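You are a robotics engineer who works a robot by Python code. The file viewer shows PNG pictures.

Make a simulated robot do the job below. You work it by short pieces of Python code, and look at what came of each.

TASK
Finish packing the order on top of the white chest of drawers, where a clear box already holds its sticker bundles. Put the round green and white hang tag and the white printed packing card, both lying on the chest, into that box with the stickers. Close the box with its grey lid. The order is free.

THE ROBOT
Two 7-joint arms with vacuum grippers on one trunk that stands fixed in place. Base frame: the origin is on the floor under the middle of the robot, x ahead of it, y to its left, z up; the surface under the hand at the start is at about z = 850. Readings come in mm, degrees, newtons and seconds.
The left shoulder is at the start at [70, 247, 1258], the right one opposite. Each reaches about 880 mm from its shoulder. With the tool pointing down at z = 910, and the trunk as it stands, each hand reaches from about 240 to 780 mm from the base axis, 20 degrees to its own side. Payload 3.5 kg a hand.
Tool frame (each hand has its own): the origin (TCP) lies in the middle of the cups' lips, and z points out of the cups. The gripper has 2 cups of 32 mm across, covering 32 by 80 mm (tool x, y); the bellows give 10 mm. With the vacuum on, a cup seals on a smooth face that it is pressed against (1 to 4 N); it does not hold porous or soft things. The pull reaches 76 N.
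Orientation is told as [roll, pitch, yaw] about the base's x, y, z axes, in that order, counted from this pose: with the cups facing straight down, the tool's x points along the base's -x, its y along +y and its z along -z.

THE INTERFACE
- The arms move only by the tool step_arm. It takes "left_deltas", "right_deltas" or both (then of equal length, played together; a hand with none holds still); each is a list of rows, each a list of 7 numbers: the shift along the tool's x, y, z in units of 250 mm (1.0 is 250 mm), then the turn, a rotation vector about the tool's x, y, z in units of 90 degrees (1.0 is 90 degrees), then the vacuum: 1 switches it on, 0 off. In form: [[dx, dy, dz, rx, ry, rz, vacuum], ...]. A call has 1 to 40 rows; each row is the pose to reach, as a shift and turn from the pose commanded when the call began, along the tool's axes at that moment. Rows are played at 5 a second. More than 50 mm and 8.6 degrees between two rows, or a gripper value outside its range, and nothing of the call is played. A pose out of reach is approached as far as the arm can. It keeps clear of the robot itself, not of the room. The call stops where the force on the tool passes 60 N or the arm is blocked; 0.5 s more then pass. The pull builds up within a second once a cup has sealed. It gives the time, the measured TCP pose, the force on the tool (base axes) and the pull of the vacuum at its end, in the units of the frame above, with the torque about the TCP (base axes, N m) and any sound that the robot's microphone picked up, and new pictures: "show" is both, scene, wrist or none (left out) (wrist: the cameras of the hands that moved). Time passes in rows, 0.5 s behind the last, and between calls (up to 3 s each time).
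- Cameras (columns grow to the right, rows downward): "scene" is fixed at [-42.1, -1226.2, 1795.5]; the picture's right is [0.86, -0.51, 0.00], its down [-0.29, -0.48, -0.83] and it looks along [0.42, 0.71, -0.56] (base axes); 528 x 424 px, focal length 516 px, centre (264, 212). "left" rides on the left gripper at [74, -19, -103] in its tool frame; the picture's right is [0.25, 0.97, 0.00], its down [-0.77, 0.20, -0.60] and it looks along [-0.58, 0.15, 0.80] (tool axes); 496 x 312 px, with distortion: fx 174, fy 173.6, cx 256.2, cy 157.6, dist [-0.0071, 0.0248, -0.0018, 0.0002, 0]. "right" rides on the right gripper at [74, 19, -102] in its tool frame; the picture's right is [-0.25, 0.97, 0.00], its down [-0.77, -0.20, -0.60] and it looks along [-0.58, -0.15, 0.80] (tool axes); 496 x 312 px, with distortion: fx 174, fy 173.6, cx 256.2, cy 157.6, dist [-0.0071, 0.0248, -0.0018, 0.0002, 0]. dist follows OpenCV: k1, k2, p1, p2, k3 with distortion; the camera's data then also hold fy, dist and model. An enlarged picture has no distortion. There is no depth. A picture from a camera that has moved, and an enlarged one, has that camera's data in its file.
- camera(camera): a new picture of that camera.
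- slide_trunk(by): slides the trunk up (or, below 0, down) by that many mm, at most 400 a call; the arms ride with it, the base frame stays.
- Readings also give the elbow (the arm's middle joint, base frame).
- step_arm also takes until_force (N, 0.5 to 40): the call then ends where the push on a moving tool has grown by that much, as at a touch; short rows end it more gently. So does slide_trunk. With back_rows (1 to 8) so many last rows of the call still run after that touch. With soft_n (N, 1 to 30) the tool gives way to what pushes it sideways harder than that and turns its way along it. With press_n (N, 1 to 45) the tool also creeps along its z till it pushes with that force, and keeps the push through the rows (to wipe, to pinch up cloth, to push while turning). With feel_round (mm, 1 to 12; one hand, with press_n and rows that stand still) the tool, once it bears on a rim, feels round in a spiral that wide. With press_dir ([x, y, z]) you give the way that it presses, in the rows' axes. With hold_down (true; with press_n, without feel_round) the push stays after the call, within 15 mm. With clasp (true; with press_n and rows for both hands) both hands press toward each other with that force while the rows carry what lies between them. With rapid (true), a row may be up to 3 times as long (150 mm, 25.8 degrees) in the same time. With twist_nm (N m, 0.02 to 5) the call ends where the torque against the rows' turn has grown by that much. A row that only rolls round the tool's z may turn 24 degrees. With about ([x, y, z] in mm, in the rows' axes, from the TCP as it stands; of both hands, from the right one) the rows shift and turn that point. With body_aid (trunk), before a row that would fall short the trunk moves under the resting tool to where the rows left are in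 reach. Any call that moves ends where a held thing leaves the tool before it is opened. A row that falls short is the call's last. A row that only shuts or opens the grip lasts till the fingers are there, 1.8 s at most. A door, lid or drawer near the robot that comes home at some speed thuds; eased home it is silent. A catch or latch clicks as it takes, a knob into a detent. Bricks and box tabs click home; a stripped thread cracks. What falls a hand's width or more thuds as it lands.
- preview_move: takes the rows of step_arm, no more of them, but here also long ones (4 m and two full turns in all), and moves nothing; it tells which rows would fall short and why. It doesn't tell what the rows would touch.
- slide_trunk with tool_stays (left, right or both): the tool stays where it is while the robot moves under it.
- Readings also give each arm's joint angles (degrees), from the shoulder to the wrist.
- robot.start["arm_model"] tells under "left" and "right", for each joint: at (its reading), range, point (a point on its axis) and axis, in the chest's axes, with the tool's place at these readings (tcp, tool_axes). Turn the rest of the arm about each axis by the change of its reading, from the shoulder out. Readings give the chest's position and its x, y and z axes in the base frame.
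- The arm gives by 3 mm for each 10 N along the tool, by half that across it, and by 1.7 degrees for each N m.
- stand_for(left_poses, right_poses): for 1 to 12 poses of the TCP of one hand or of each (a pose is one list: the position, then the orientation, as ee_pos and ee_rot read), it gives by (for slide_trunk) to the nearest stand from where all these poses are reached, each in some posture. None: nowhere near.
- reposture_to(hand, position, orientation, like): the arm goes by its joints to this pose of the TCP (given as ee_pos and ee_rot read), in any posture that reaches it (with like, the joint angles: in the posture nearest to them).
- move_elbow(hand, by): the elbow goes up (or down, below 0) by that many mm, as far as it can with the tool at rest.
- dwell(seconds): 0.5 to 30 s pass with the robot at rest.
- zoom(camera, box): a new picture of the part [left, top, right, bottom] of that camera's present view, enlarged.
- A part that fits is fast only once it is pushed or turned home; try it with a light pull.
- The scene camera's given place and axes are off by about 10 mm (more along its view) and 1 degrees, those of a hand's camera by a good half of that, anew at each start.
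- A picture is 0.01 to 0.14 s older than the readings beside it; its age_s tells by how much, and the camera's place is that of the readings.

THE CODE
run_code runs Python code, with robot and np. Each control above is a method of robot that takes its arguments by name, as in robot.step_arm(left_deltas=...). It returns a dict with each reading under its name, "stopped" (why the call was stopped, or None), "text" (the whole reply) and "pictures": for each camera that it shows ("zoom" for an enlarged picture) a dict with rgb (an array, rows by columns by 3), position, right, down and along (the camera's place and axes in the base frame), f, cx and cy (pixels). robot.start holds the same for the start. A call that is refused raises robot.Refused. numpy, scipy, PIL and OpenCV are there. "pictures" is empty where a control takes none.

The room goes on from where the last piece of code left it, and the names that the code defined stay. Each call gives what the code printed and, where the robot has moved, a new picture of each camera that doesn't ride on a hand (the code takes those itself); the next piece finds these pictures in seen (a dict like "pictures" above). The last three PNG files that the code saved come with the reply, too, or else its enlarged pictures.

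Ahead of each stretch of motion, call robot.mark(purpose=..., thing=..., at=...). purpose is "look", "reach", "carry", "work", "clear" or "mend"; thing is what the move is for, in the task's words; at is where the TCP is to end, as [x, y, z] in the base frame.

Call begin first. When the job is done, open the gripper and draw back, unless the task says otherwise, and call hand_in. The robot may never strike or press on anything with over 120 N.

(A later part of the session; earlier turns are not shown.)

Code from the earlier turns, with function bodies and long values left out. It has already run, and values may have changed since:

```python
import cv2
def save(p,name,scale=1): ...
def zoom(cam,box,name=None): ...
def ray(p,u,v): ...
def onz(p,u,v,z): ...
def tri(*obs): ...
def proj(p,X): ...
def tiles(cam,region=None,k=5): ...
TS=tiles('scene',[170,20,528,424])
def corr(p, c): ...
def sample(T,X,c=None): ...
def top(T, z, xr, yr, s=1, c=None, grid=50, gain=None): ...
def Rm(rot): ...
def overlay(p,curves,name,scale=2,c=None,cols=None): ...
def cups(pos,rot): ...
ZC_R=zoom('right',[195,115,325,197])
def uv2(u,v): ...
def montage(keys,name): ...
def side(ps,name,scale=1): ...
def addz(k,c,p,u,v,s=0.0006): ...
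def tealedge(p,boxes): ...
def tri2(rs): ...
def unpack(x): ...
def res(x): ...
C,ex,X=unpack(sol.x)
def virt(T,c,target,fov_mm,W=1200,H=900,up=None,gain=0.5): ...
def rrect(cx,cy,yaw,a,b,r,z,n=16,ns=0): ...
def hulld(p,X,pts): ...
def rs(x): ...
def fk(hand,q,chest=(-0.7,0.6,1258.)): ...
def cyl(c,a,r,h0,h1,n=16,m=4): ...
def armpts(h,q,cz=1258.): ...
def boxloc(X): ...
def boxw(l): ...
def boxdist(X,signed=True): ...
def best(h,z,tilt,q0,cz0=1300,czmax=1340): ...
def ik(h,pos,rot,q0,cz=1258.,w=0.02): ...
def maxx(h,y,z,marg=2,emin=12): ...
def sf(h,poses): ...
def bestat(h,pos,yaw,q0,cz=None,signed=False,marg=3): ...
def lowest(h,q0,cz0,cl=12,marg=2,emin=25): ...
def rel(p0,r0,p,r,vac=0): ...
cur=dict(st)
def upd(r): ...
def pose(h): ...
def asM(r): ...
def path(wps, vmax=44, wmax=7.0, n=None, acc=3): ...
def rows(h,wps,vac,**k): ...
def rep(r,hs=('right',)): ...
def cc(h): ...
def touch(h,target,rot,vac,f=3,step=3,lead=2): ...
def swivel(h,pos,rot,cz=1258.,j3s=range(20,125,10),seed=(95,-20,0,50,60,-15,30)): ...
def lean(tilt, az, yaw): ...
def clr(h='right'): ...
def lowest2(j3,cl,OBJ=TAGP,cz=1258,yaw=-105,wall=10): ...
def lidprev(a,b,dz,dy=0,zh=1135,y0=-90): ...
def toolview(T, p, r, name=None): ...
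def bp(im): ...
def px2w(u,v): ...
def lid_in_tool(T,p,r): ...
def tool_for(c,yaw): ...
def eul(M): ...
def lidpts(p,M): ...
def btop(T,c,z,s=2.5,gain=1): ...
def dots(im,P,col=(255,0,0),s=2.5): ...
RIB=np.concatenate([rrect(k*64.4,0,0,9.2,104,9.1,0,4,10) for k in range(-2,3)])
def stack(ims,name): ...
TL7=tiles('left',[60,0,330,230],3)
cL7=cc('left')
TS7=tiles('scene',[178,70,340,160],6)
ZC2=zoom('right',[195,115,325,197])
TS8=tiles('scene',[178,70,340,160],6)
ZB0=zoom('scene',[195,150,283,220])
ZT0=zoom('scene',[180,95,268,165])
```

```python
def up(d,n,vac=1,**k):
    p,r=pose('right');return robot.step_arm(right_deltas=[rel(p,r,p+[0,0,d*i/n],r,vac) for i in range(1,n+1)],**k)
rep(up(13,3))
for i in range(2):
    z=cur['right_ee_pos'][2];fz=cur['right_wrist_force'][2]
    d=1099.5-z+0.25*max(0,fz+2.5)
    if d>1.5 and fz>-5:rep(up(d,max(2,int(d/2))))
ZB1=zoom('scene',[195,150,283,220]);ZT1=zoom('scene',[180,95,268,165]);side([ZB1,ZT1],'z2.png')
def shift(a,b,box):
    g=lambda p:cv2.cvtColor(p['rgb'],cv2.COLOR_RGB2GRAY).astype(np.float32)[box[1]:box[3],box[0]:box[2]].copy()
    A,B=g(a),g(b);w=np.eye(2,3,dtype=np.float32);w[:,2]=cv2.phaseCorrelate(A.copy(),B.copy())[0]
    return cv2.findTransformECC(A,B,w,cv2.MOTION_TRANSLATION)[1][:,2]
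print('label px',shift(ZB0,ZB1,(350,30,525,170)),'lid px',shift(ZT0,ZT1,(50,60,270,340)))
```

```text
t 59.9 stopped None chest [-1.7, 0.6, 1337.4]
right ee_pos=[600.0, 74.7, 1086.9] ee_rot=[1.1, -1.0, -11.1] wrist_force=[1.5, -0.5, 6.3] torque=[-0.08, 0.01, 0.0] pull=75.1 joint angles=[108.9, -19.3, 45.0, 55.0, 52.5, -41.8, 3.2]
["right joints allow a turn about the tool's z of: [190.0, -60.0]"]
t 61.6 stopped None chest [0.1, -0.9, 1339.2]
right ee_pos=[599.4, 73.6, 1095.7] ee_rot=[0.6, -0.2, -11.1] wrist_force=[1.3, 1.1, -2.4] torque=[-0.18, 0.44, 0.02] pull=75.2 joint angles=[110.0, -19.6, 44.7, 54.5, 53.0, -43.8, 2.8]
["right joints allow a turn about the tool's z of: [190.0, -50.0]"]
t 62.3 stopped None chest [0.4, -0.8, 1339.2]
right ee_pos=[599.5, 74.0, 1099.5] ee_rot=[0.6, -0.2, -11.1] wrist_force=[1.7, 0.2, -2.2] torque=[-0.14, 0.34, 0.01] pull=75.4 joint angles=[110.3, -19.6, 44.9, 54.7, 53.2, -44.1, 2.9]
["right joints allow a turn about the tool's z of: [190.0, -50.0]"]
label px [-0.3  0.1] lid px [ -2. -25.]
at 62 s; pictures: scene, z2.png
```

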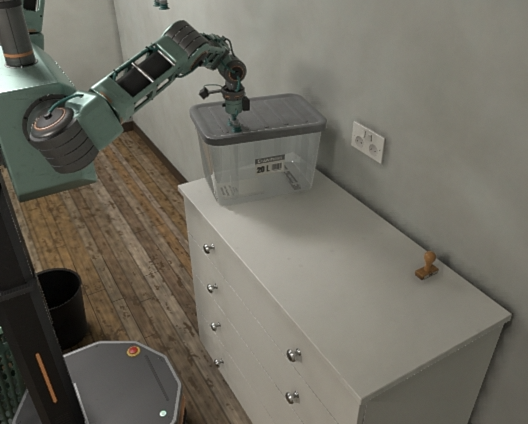

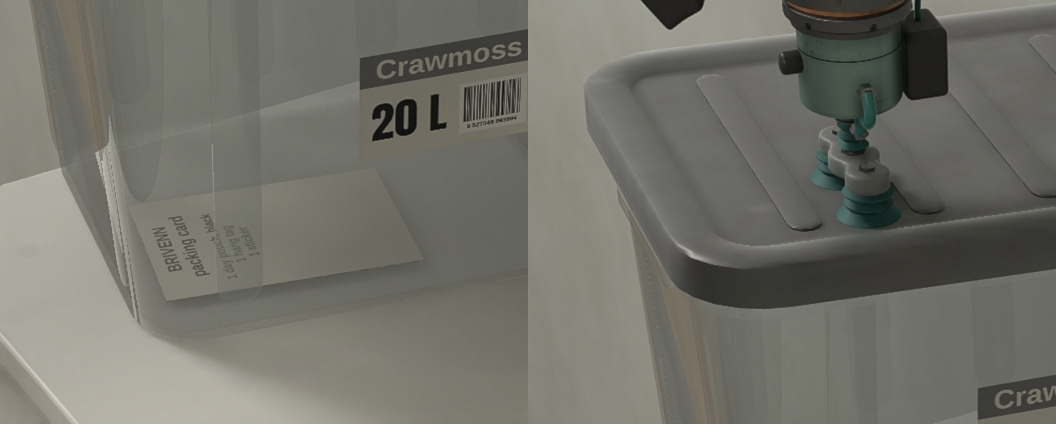

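```python
rep(robot.dwell(seconds=0.5))
TS9=tiles('scene',[178,70,340,170],6);TL9=tiles('left',[60,0,330,230],3);cL9=cc('left')
a=virt(TS9,C['S'],boxw([185,-120,1090]),110,600,500,gain=1);b=virt(TS9,C['S'],boxw([-190,110,1090]),110,600,500,gain=1);side([a,b],'z1.png')
dots(btop(TS9,C['S'],1108,gain=1),RIB).save('z2.png');dots(btop(TL9,cL9,1108),RIB).save('z3.png')
```

```text
t 62.8 stopped None chest [0.4, -1.0, 1339.2]
right ee_pos=[599.4, 74.0, 1099.5] ee_rot=[0.6, -0.2, -11.1] wrist_force=[1.7, -1.2, -3.9] torque=[-0.13, 0.33, 0.0] pull=75.0 joint angles=[110.3, -19.6, 45.0, 54.8, 53.2, -43.9, 2.9]
at 63 s; pictures: scene, z1.png, z2.png, z3.png
```

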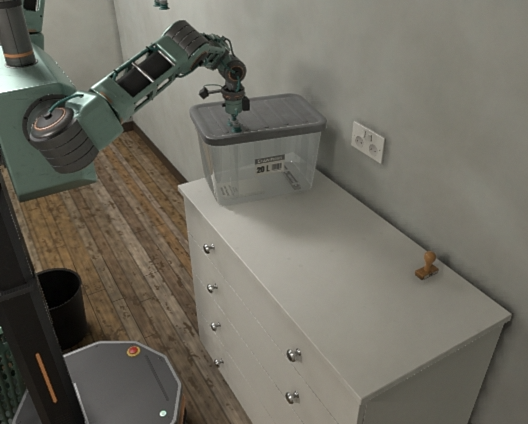

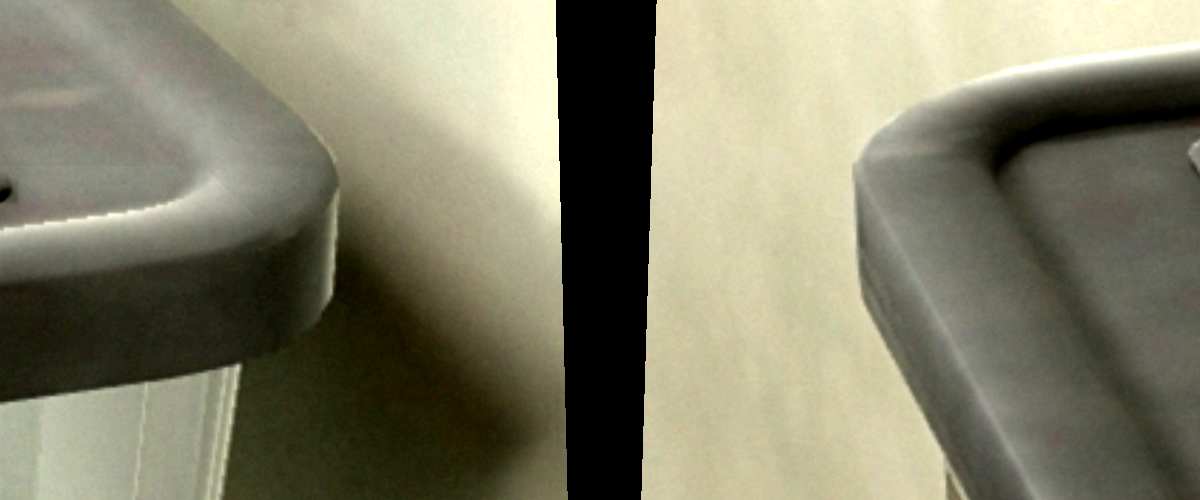

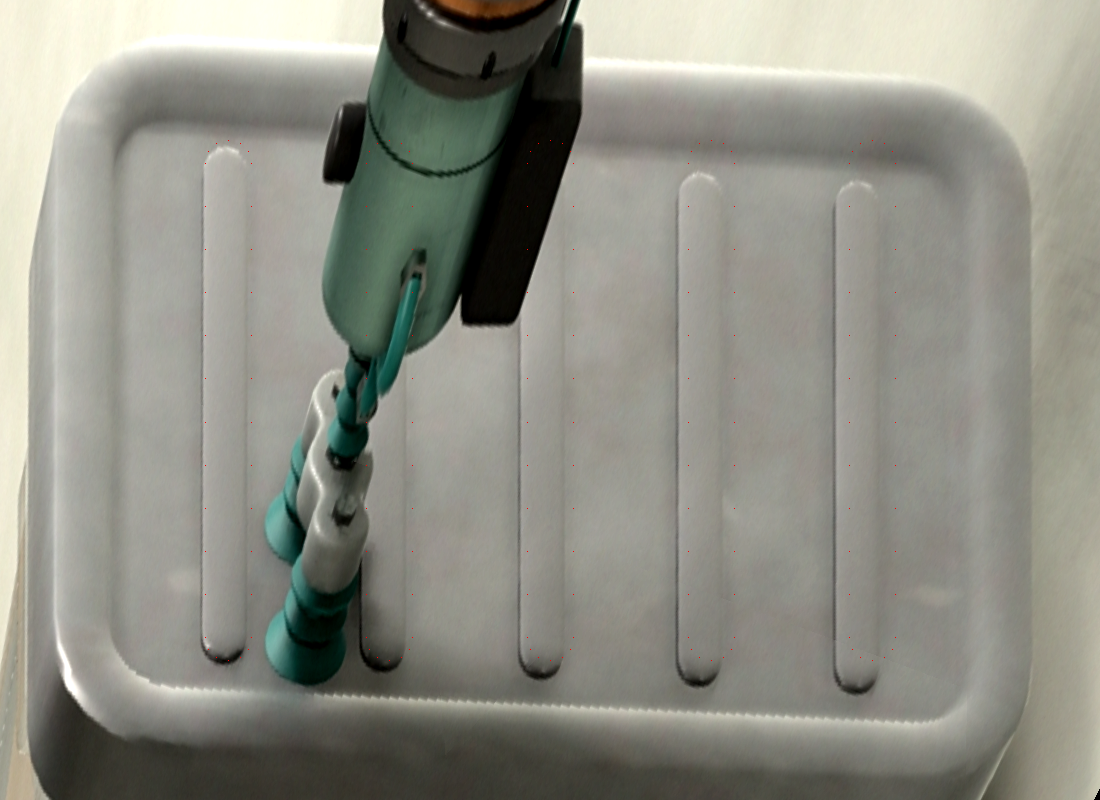

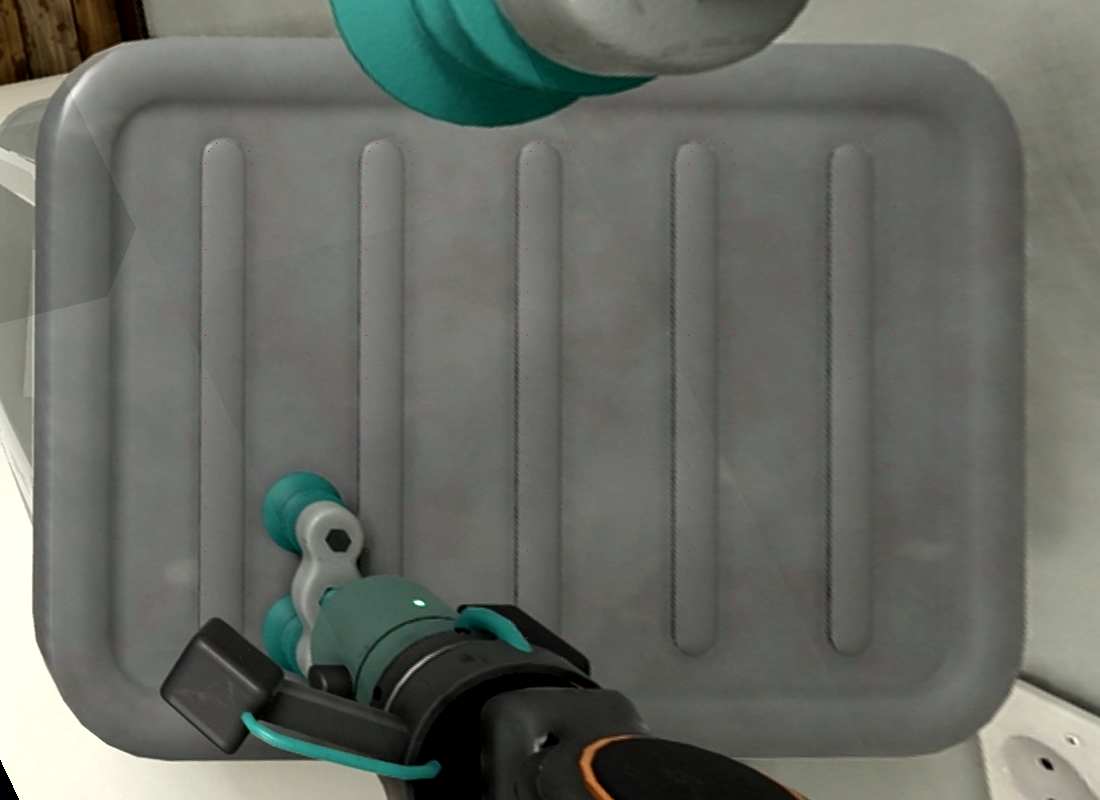

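```python
robot.mark(purpose='work',thing='grey lid',at=[600.5,73.8,1087])
p,r=pose('right');r2=[0.6,-0.6,-11.0]
zs=[5,10,12,9,5,1,-3,-6,-9,-11,-13,-15,-17,-19,-21,-23,-25,-27]
rr=[rel(p,r,p+[0.8,-0.2,z],r2,1) for z in zs]
rep(robot.step_arm(right_deltas=rr,until_force=9))
TS9=tiles('scene',[178,70,340,170],6);TL9=tiles('left',[60,0,330,230],3);cL9=cc('left')
dots(btop(TS9,C['S'],1095,gain=1),RIB).save('z2.png');dots(btop(TL9,cL9,1095),RIB).save('z3.png')
```

```text
t 66.0 stopped stopped in row 14 (right hand): the force on the tool changed by as much as was asked; the commanded pose now lies on the row's line, as far along as the tool got chest [-0.1, 1.1, 1338.3]
right ee_pos=[600.2, 74.1, 1088.3] ee_rot=[1.2, -1.2, -11.1] wrist_force=[1.0, 0.1, -1.6] torque=[0.14, 0.24, -0.08] pull=75.6 joint angles=[109.5, -19.1, 45.1, 55.8, 52.0, -41.4, 3.7]
["right joints allow a turn about the tool's z of: [190.0, -50.0]", "stopped in row 14 (right hand): the force on the tool changed by as much as was asked; the commanded pose now lies on the row's line, as far along as the tool got"]
at 66 s; pictures: scene, z2.png, z3.png
```

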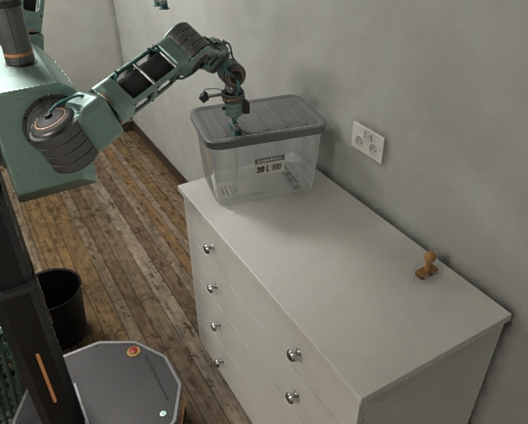

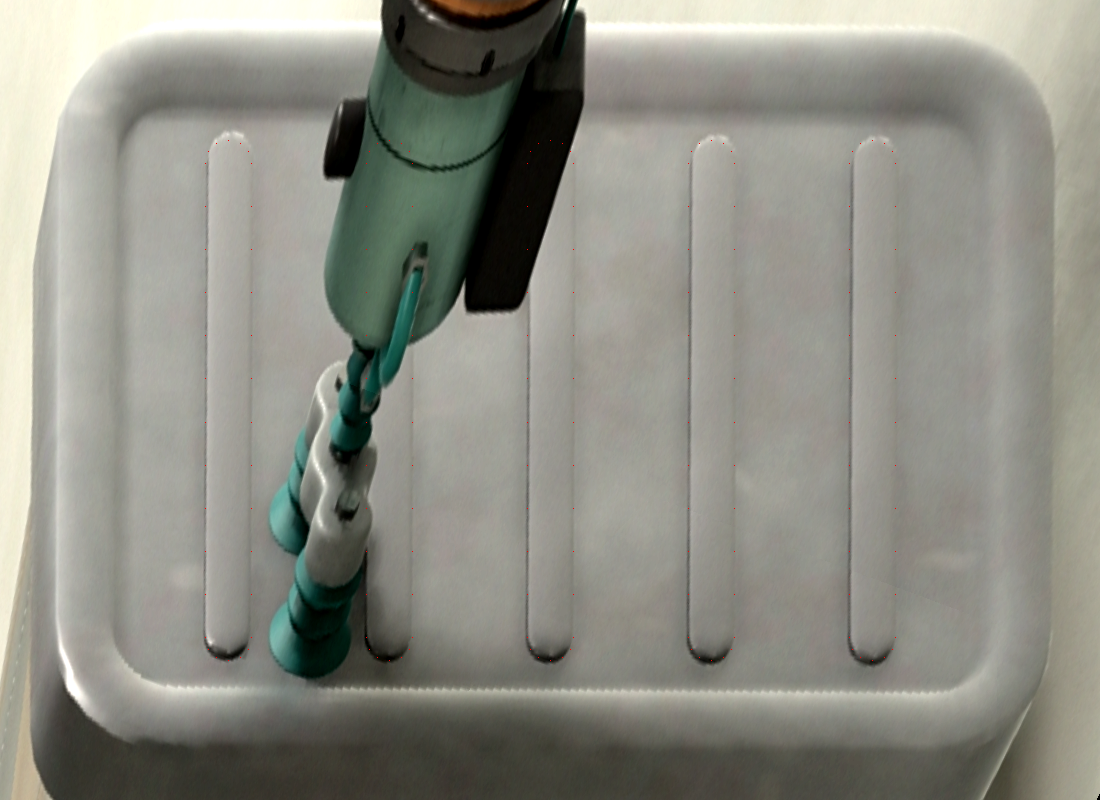

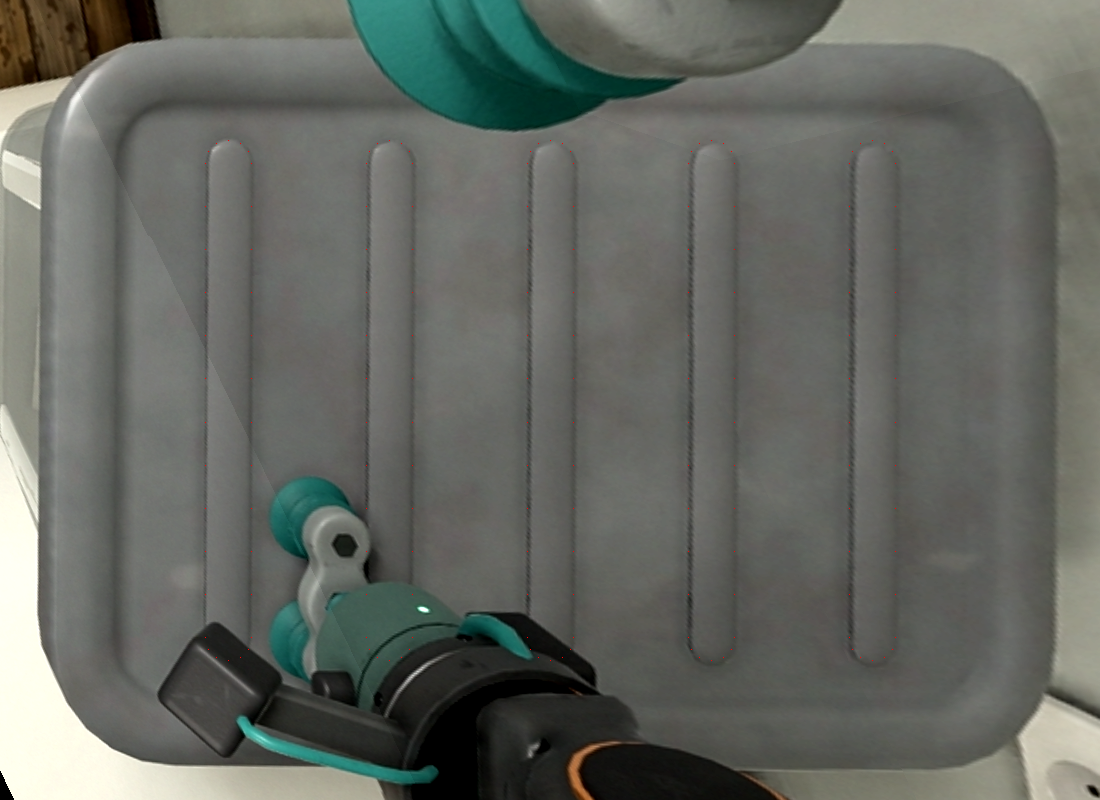

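```python
PP=boxw([-29,0,1096.])
robot.mark(purpose='clear',thing='grey lid',at=[520,-270,1200])
rep(robot.step_arm(right_deltas=[[0,0,0,0,0,0,0]]))
if cur['right_pull']<1:
    rl=rows('left',[(PP+[0,0,90],[0,0,-11],60),(PP+[0,0,10],[0,0,-11])],0,vmax=38)
    rr=rows('right',[([597,68,1150],[0,0,-11],35),([520,-270,1200],[0,0,-11])],0,n=len(rl))
    t=robot.preview_move(left_deltas=rl,right_deltas=rr)['text'];print(len(rr),t)
    if t.startswith('every'):
        robot.mark(purpose='reach',thing='grey lid',at=PP.tolist())
        rep(robot.step_arm(left_deltas=rl,right_deltas=rr),('left','right'))
        ZB0=zoom('scene',[195,150,283,220]);ZT0=zoom('scene',[180,95,268,165]);ZU0=zoom('scene',[250,85,338,155]);side([ZT0,ZU0],'z2.png')
```

```text
t 66.8 stopped None chest [-0.2, 1.1, 1338.4]
right ee_pos=[600.5, 73.7, 1090.6] ee_rot=[0.8, -1.1, -11.2] wrist_force=[0.2, 0.1, 2.8] torque=[0.0, -0.02, -0.01] pull=0.0 joint angles=[109.5, -19.5, 44.6, 55.1, 52.3, -42.2, 3.5]
["right joints allow a turn about the tool's z of: [190.0, -50.0]"]
14 every row is in reach
t 70.1 stopped None chest [0.5, 0.1, 1338.6]
left ee_pos=[679.9, 129.6, 1106.1] ee_rot=[-0.1, -0.1, -10.7] wrist_force=[0.6, -0.4, 0.3] torque=[0.0, 0.04, -0.02] pull=0.1 joint angles=[116.8, -11.0, 0.8, 62.7, -7.4, -53.3, 5.4]
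right ee_pos=[522.0, -268.5, 1198.9] ee_rot=[-0.2, -0.2, -11.0] wrist_force=[-0.6, 0.0, 0.3] torque=[-0.04, -0.03, -0.03] pull=0.0 joint angles=[137.1, 30.2, 39.0, 105.4, 57.6, -31.9, -12.8]
["left joints allow a turn about the tool's z of: [240.0, -240.0]", "right joints allow a turn about the tool's z of: [190.0, -170.0]"]
at 70 s; pictures: scene, z2.png
```

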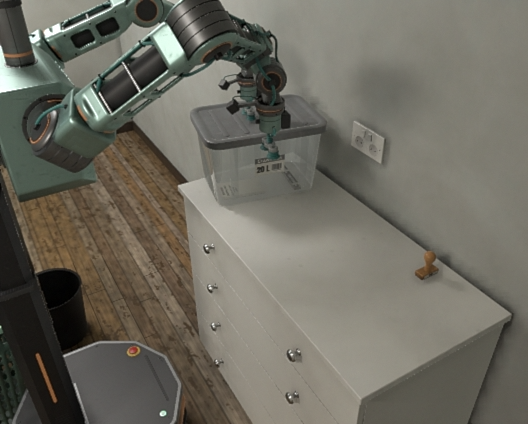

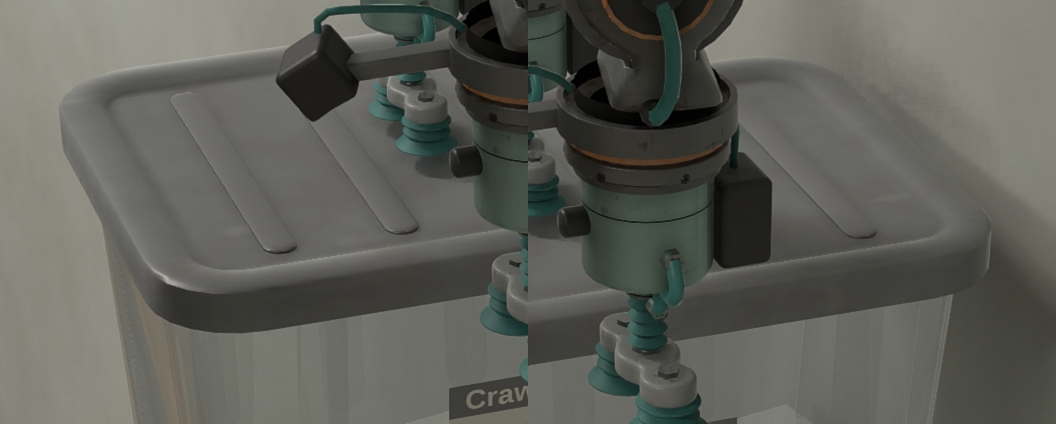

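```python
robot.mark(purpose='work',thing='grey lid',at=[679,130,1086])
p,r=pose('left')
rep(robot.step_arm(left_deltas=[rel(p,r,p-[0,0,z],r,0) for z in range(4,25,4)],until_force=5),('left',))
rep(robot.step_arm(left_deltas=[[0,0,0,0,0,0,0]]*3+[[0,0,0,0,0,0,1]]*7,press_n=45),('left',))
def look():
    ZB1=zoom('scene',[195,150,283,220]);ZT1=zoom('scene',[180,95,268,165]);ZU1=zoom('scene',[250,85,338,155]);side([ZT1,ZU1],'z2.png')
    print('box px',shift(ZB0,ZB1,(60,100,330,350)).round(2).tolist(),'lid near px',shift(ZT0,ZT1,(50,60,270,340)).round(2).tolist(),'lid far px',shift(ZU0,ZU1,(260,50,480,340)).round(2).tolist())
look()
```

```text
t 72.0 stopped stopped in row 6 (left hand): the force on the tool changed by as much as was asked; the commanded pose now lies on the row's line, as far along as the tool got chest [0.3, 0.6, 1338.2]
left ee_pos=[679.0, 130.3, 1088.6] ee_rot=[-0.1, -0.2, -10.7] wrist_force=[0.4, 0.1, 2.8] torque=[-0.04, 0.08, -0.01] pull=0.1 joint angles=[115.1, -11.1, 0.5, 62.5, -7.2, -51.8, 5.2]
["left joints allow a turn about the tool's z of: [240.0, -240.0]", "stopped in row 6 (left hand): the force on the tool changed by as much as was asked; the commanded pose now lies on the row's line, as far along as the tool got"]
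t 74.9 stopped None chest [-5.5, -0.7, 1338.8]
left ee_pos=[679.3, 129.8, 1084.9] ee_rot=[0.0, -1.0, -10.7] wrist_force=[2.2, 1.9, 45.4] torque=[-0.03, 0.23, -0.02] pull=75.8 joint angles=[113.7, -11.2, 0.1, 61.1, -6.9, -51.3, 4.9]
["left joints allow a turn about the tool's z of: [240.0, -240.0]"]
box px [-0.029999999329447746, 0.05000000074505806] lid near px [-0.6700000166893005, 0.12999999523162842] lid far px [-0.2800000011920929, 0.11999999731779099]
at 75 s; pictures: scene, z2.png
```

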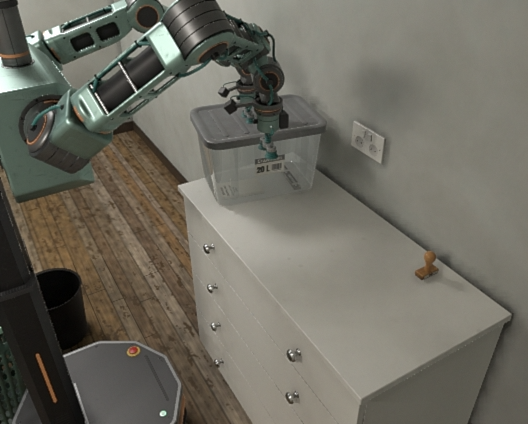

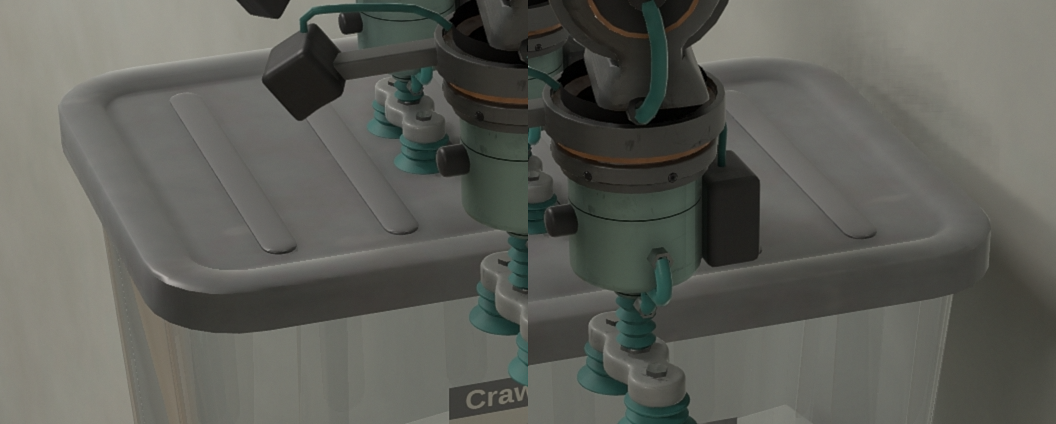

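```python
def upL(d,n,vac=1,**k):
    p,r=pose('left');return robot.step_arm(left_deltas=[rel(p,r,p+[0,0,d*i/n],r,vac) for i in range(1,n+1)],**k)
rep(upL(16,4),('left',));look()
fz=cur['left_wrist_force'][2]
if cur['left_ee_pos'][2]<1088.5:
    rep(upL(0.42*max(0,fz+2.7)+2.5,3),('left',));look()
```

```text
t 75.9 stopped None chest [-3.3, -0.0, 1337.6]
left ee_pos=[679.3, 129.8, 1085.3] ee_rot=[0.1, -0.7, -10.8] wrist_force=[-1.6, 0.3, 14.0] torque=[-0.04, -0.13, 0.03] pull=75.4 joint angles=[114.4, -11.3, 0.3, 62.0, -6.9, -51.1, 5.0]
["left joints allow a turn about the tool's z of: [240.0, -240.0]"]
box px [-0.03999999910593033, 0.05000000074505806] lid near px [-0.33000001311302185, 0.15000000596046448] lid far px [-0.2800000011920929, 0.10000000149011612]
t 76.8 stopped None chest [1.0, -0.5, 1338.4]
left ee_pos=[679.8, 129.1, 1084.9] ee_rot=[0.2, -0.5, -10.8] wrist_force=[0.5, 0.2, -1.8] torque=[-0.04, -0.16, 0.05] pull=75.4 joint angles=[114.9, -11.3, 0.4, 62.7, -6.9, -51.1, 5.1]
["left joints allow a turn about the tool's z of: [240.0, -240.0]"]
box px [-0.029999999329447746, 0.05000000074505806] lid near px [0.09000000357627869, -0.47999998927116394] lid far px [0.12999999523162842, -0.019999999552965164]
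at 77 s; pictures: scene, z2.png
```

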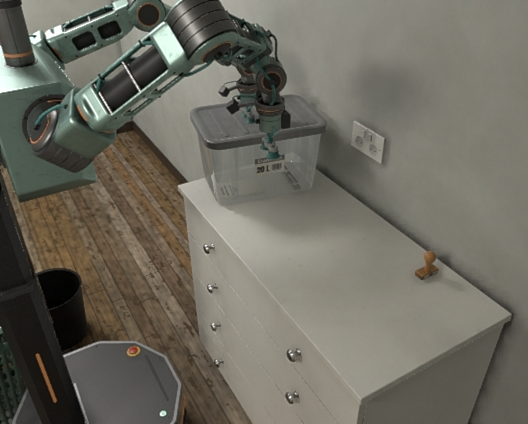

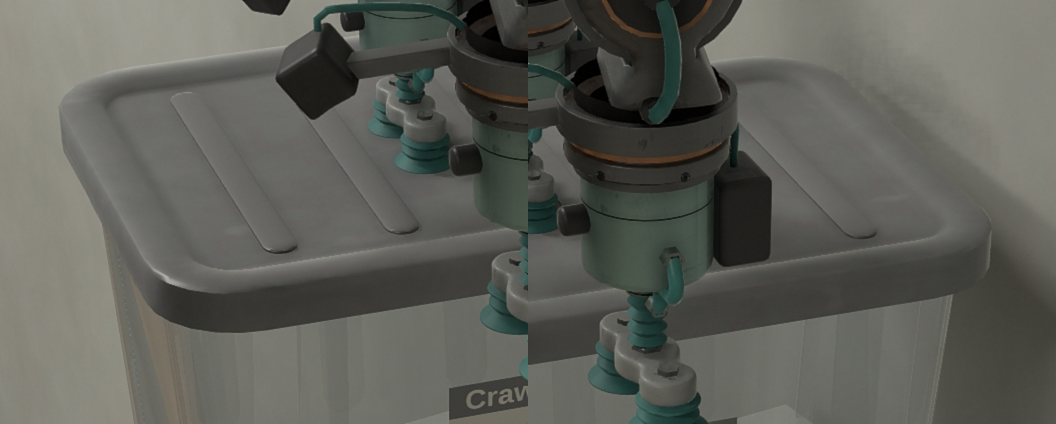

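```python
rep(upL(2.5,2),('left',));look()
```

```text
t 77.4 stopped None chest [0.9, -0.5, 1338.6]
left ee_pos=[678.5, 129.6, 1087.4] ee_rot=[0.1, -0.1, -10.9] wrist_force=[-0.4, 0.5, -2.3] torque=[-0.01, -0.01, 0.02] pull=75.0 joint angles=[114.9, -11.3, 0.4, 62.3, -6.9, -51.8, 5.1]
["left joints allow a turn about the tool's z of: [240.0, -240.0]"]
box px [-0.03999999910593033, 0.05000000074505806] lid near px [-0.1899999976158142, -5.170000076293945] lid far px [0.17000000178813934, -0.7799999713897705]
at 77 s; pictures: scene, z2.png
```

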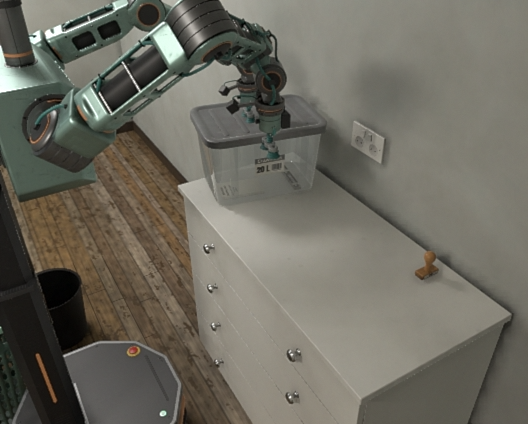

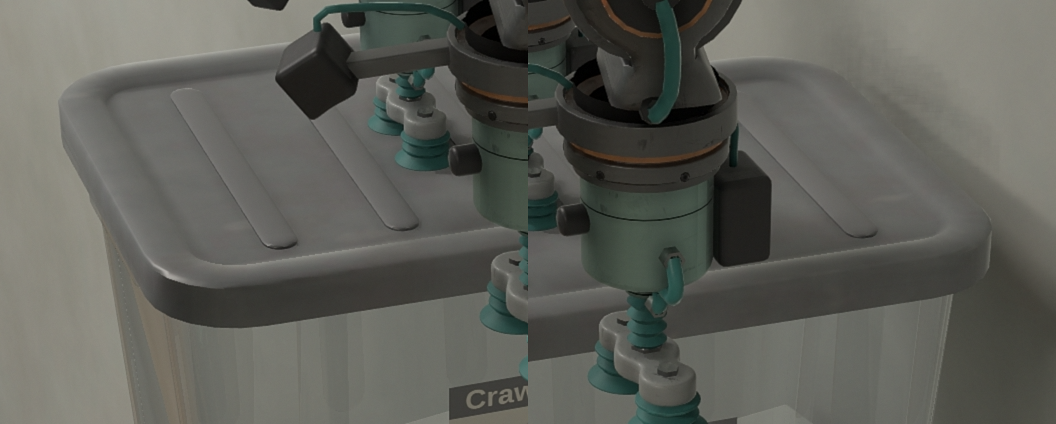

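```python
robot.mark(purpose='work',thing='grey lid',at=[679,130,1085])
rep(robot.step_arm(left_deltas=[[0,0,0,0,0,0,1]]*3+[[0,0,0,0,0,0,0]]*4,press_n=45),('left',))
if cur['left_pull']<1:
    robot.mark(purpose='clear',thing='grey lid',at=[540,260,1270])
    p,r=pose('left')
    rep(robot.step_arm(left_deltas=rows('left',[(p+[0,0,120],r,60),([540,260,1295],r)],0,vmax=36)),('left','right'))
look()
zoom('scene',[170,70,350,215],'z1.png')
TLe=tiles('left',[60,0,400,260],3);dots(btop(TLe,cc('left'),1095),RIB).save('z2.png')
TSe=tiles('scene',[380,220,470,310],5)
side([top(T,850,(800,960),(-600,-440),3,c=C['S'],grid=20) for T in(TS,TSe)],'z3.png')
```

```text
t 79.6 stopped None chest [-4.2, -0.6, 1340.2]
left ee_pos=[679.4, 129.0, 1083.4] ee_rot=[0.0, -1.2, -10.8] wrist_force=[1.4, 0.4, 41.4] torque=[-0.02, 0.09, -0.06] pull=0.1 joint angles=[113.7, -11.0, 0.3, 61.2, -6.9, -51.0, 4.8]
["left joints allow a turn about the tool's z of: [240.0, -240.0]"]
t 82.3 stopped None chest [-0.4, 0.3, 1338.9]
left ee_pos=[545.6, 261.4, 1276.3] ee_rot=[-0.3, -0.3, -10.8] wrist_force=[-0.4, -0.1, 0.3] torque=[0.01, -0.02, -0.03] pull=0.1 joint angles=[152.4, -3.7, -8.5, 99.8, -12.4, -52.6, -6.8]
right ee_pos=[520.7, -268.7, 1198.6] ee_rot=[-0.1, -0.1, -11.1] wrist_force=[0.3, 0.3, -0.2] torque=[0.01, -0.01, -0.01] pull=0.1 joint angles=[137.0, 30.1, 39.0, 105.3, 57.7, -32.0, -12.8]
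["left joints allow a turn about the tool's z of: [120.0, -210.0]"]
box px [0.05999999865889549, -0.009999999776482582] lid near px [0.20000000298023224, 0.019999999552965164] lid far px [0.5, 0.47999998927116394]
at 82 s; pictures: scene, z1.png, z2.png, z3.png
```

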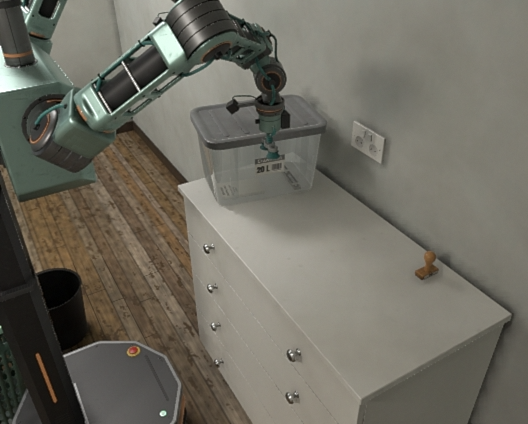

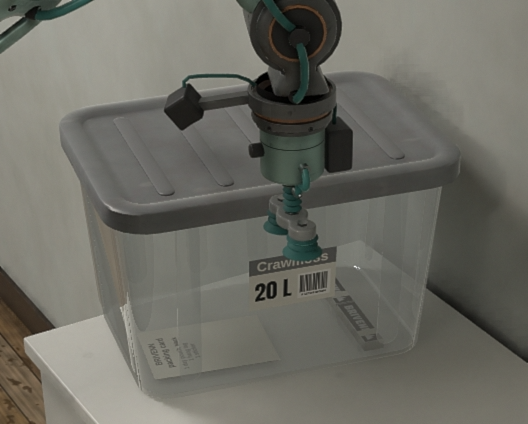

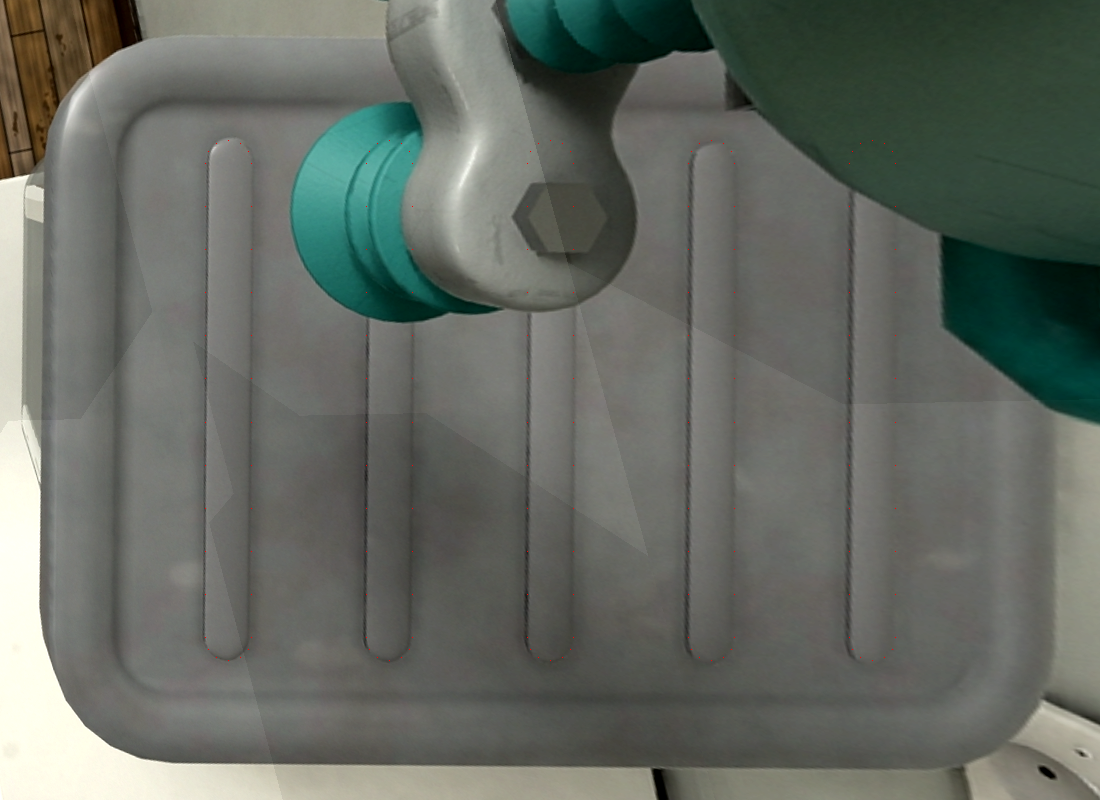

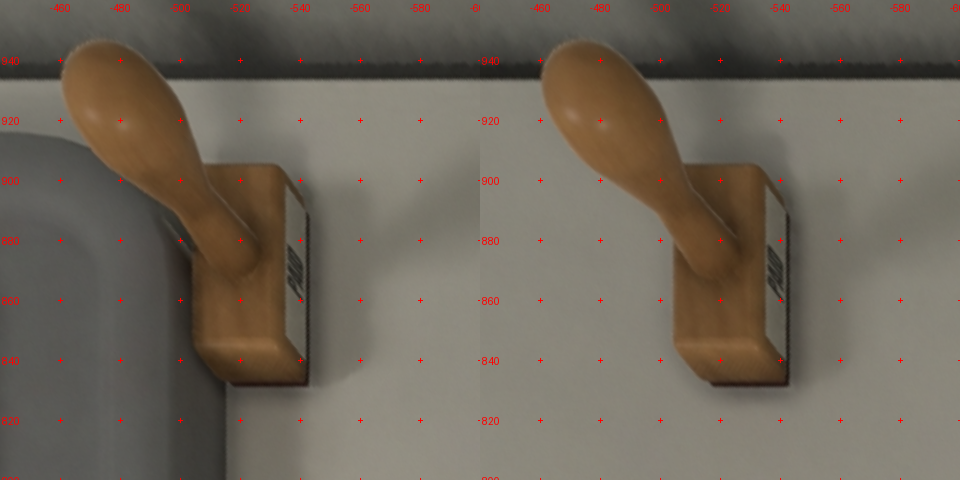

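Request:
hand_in()

```text
Handed in.
```

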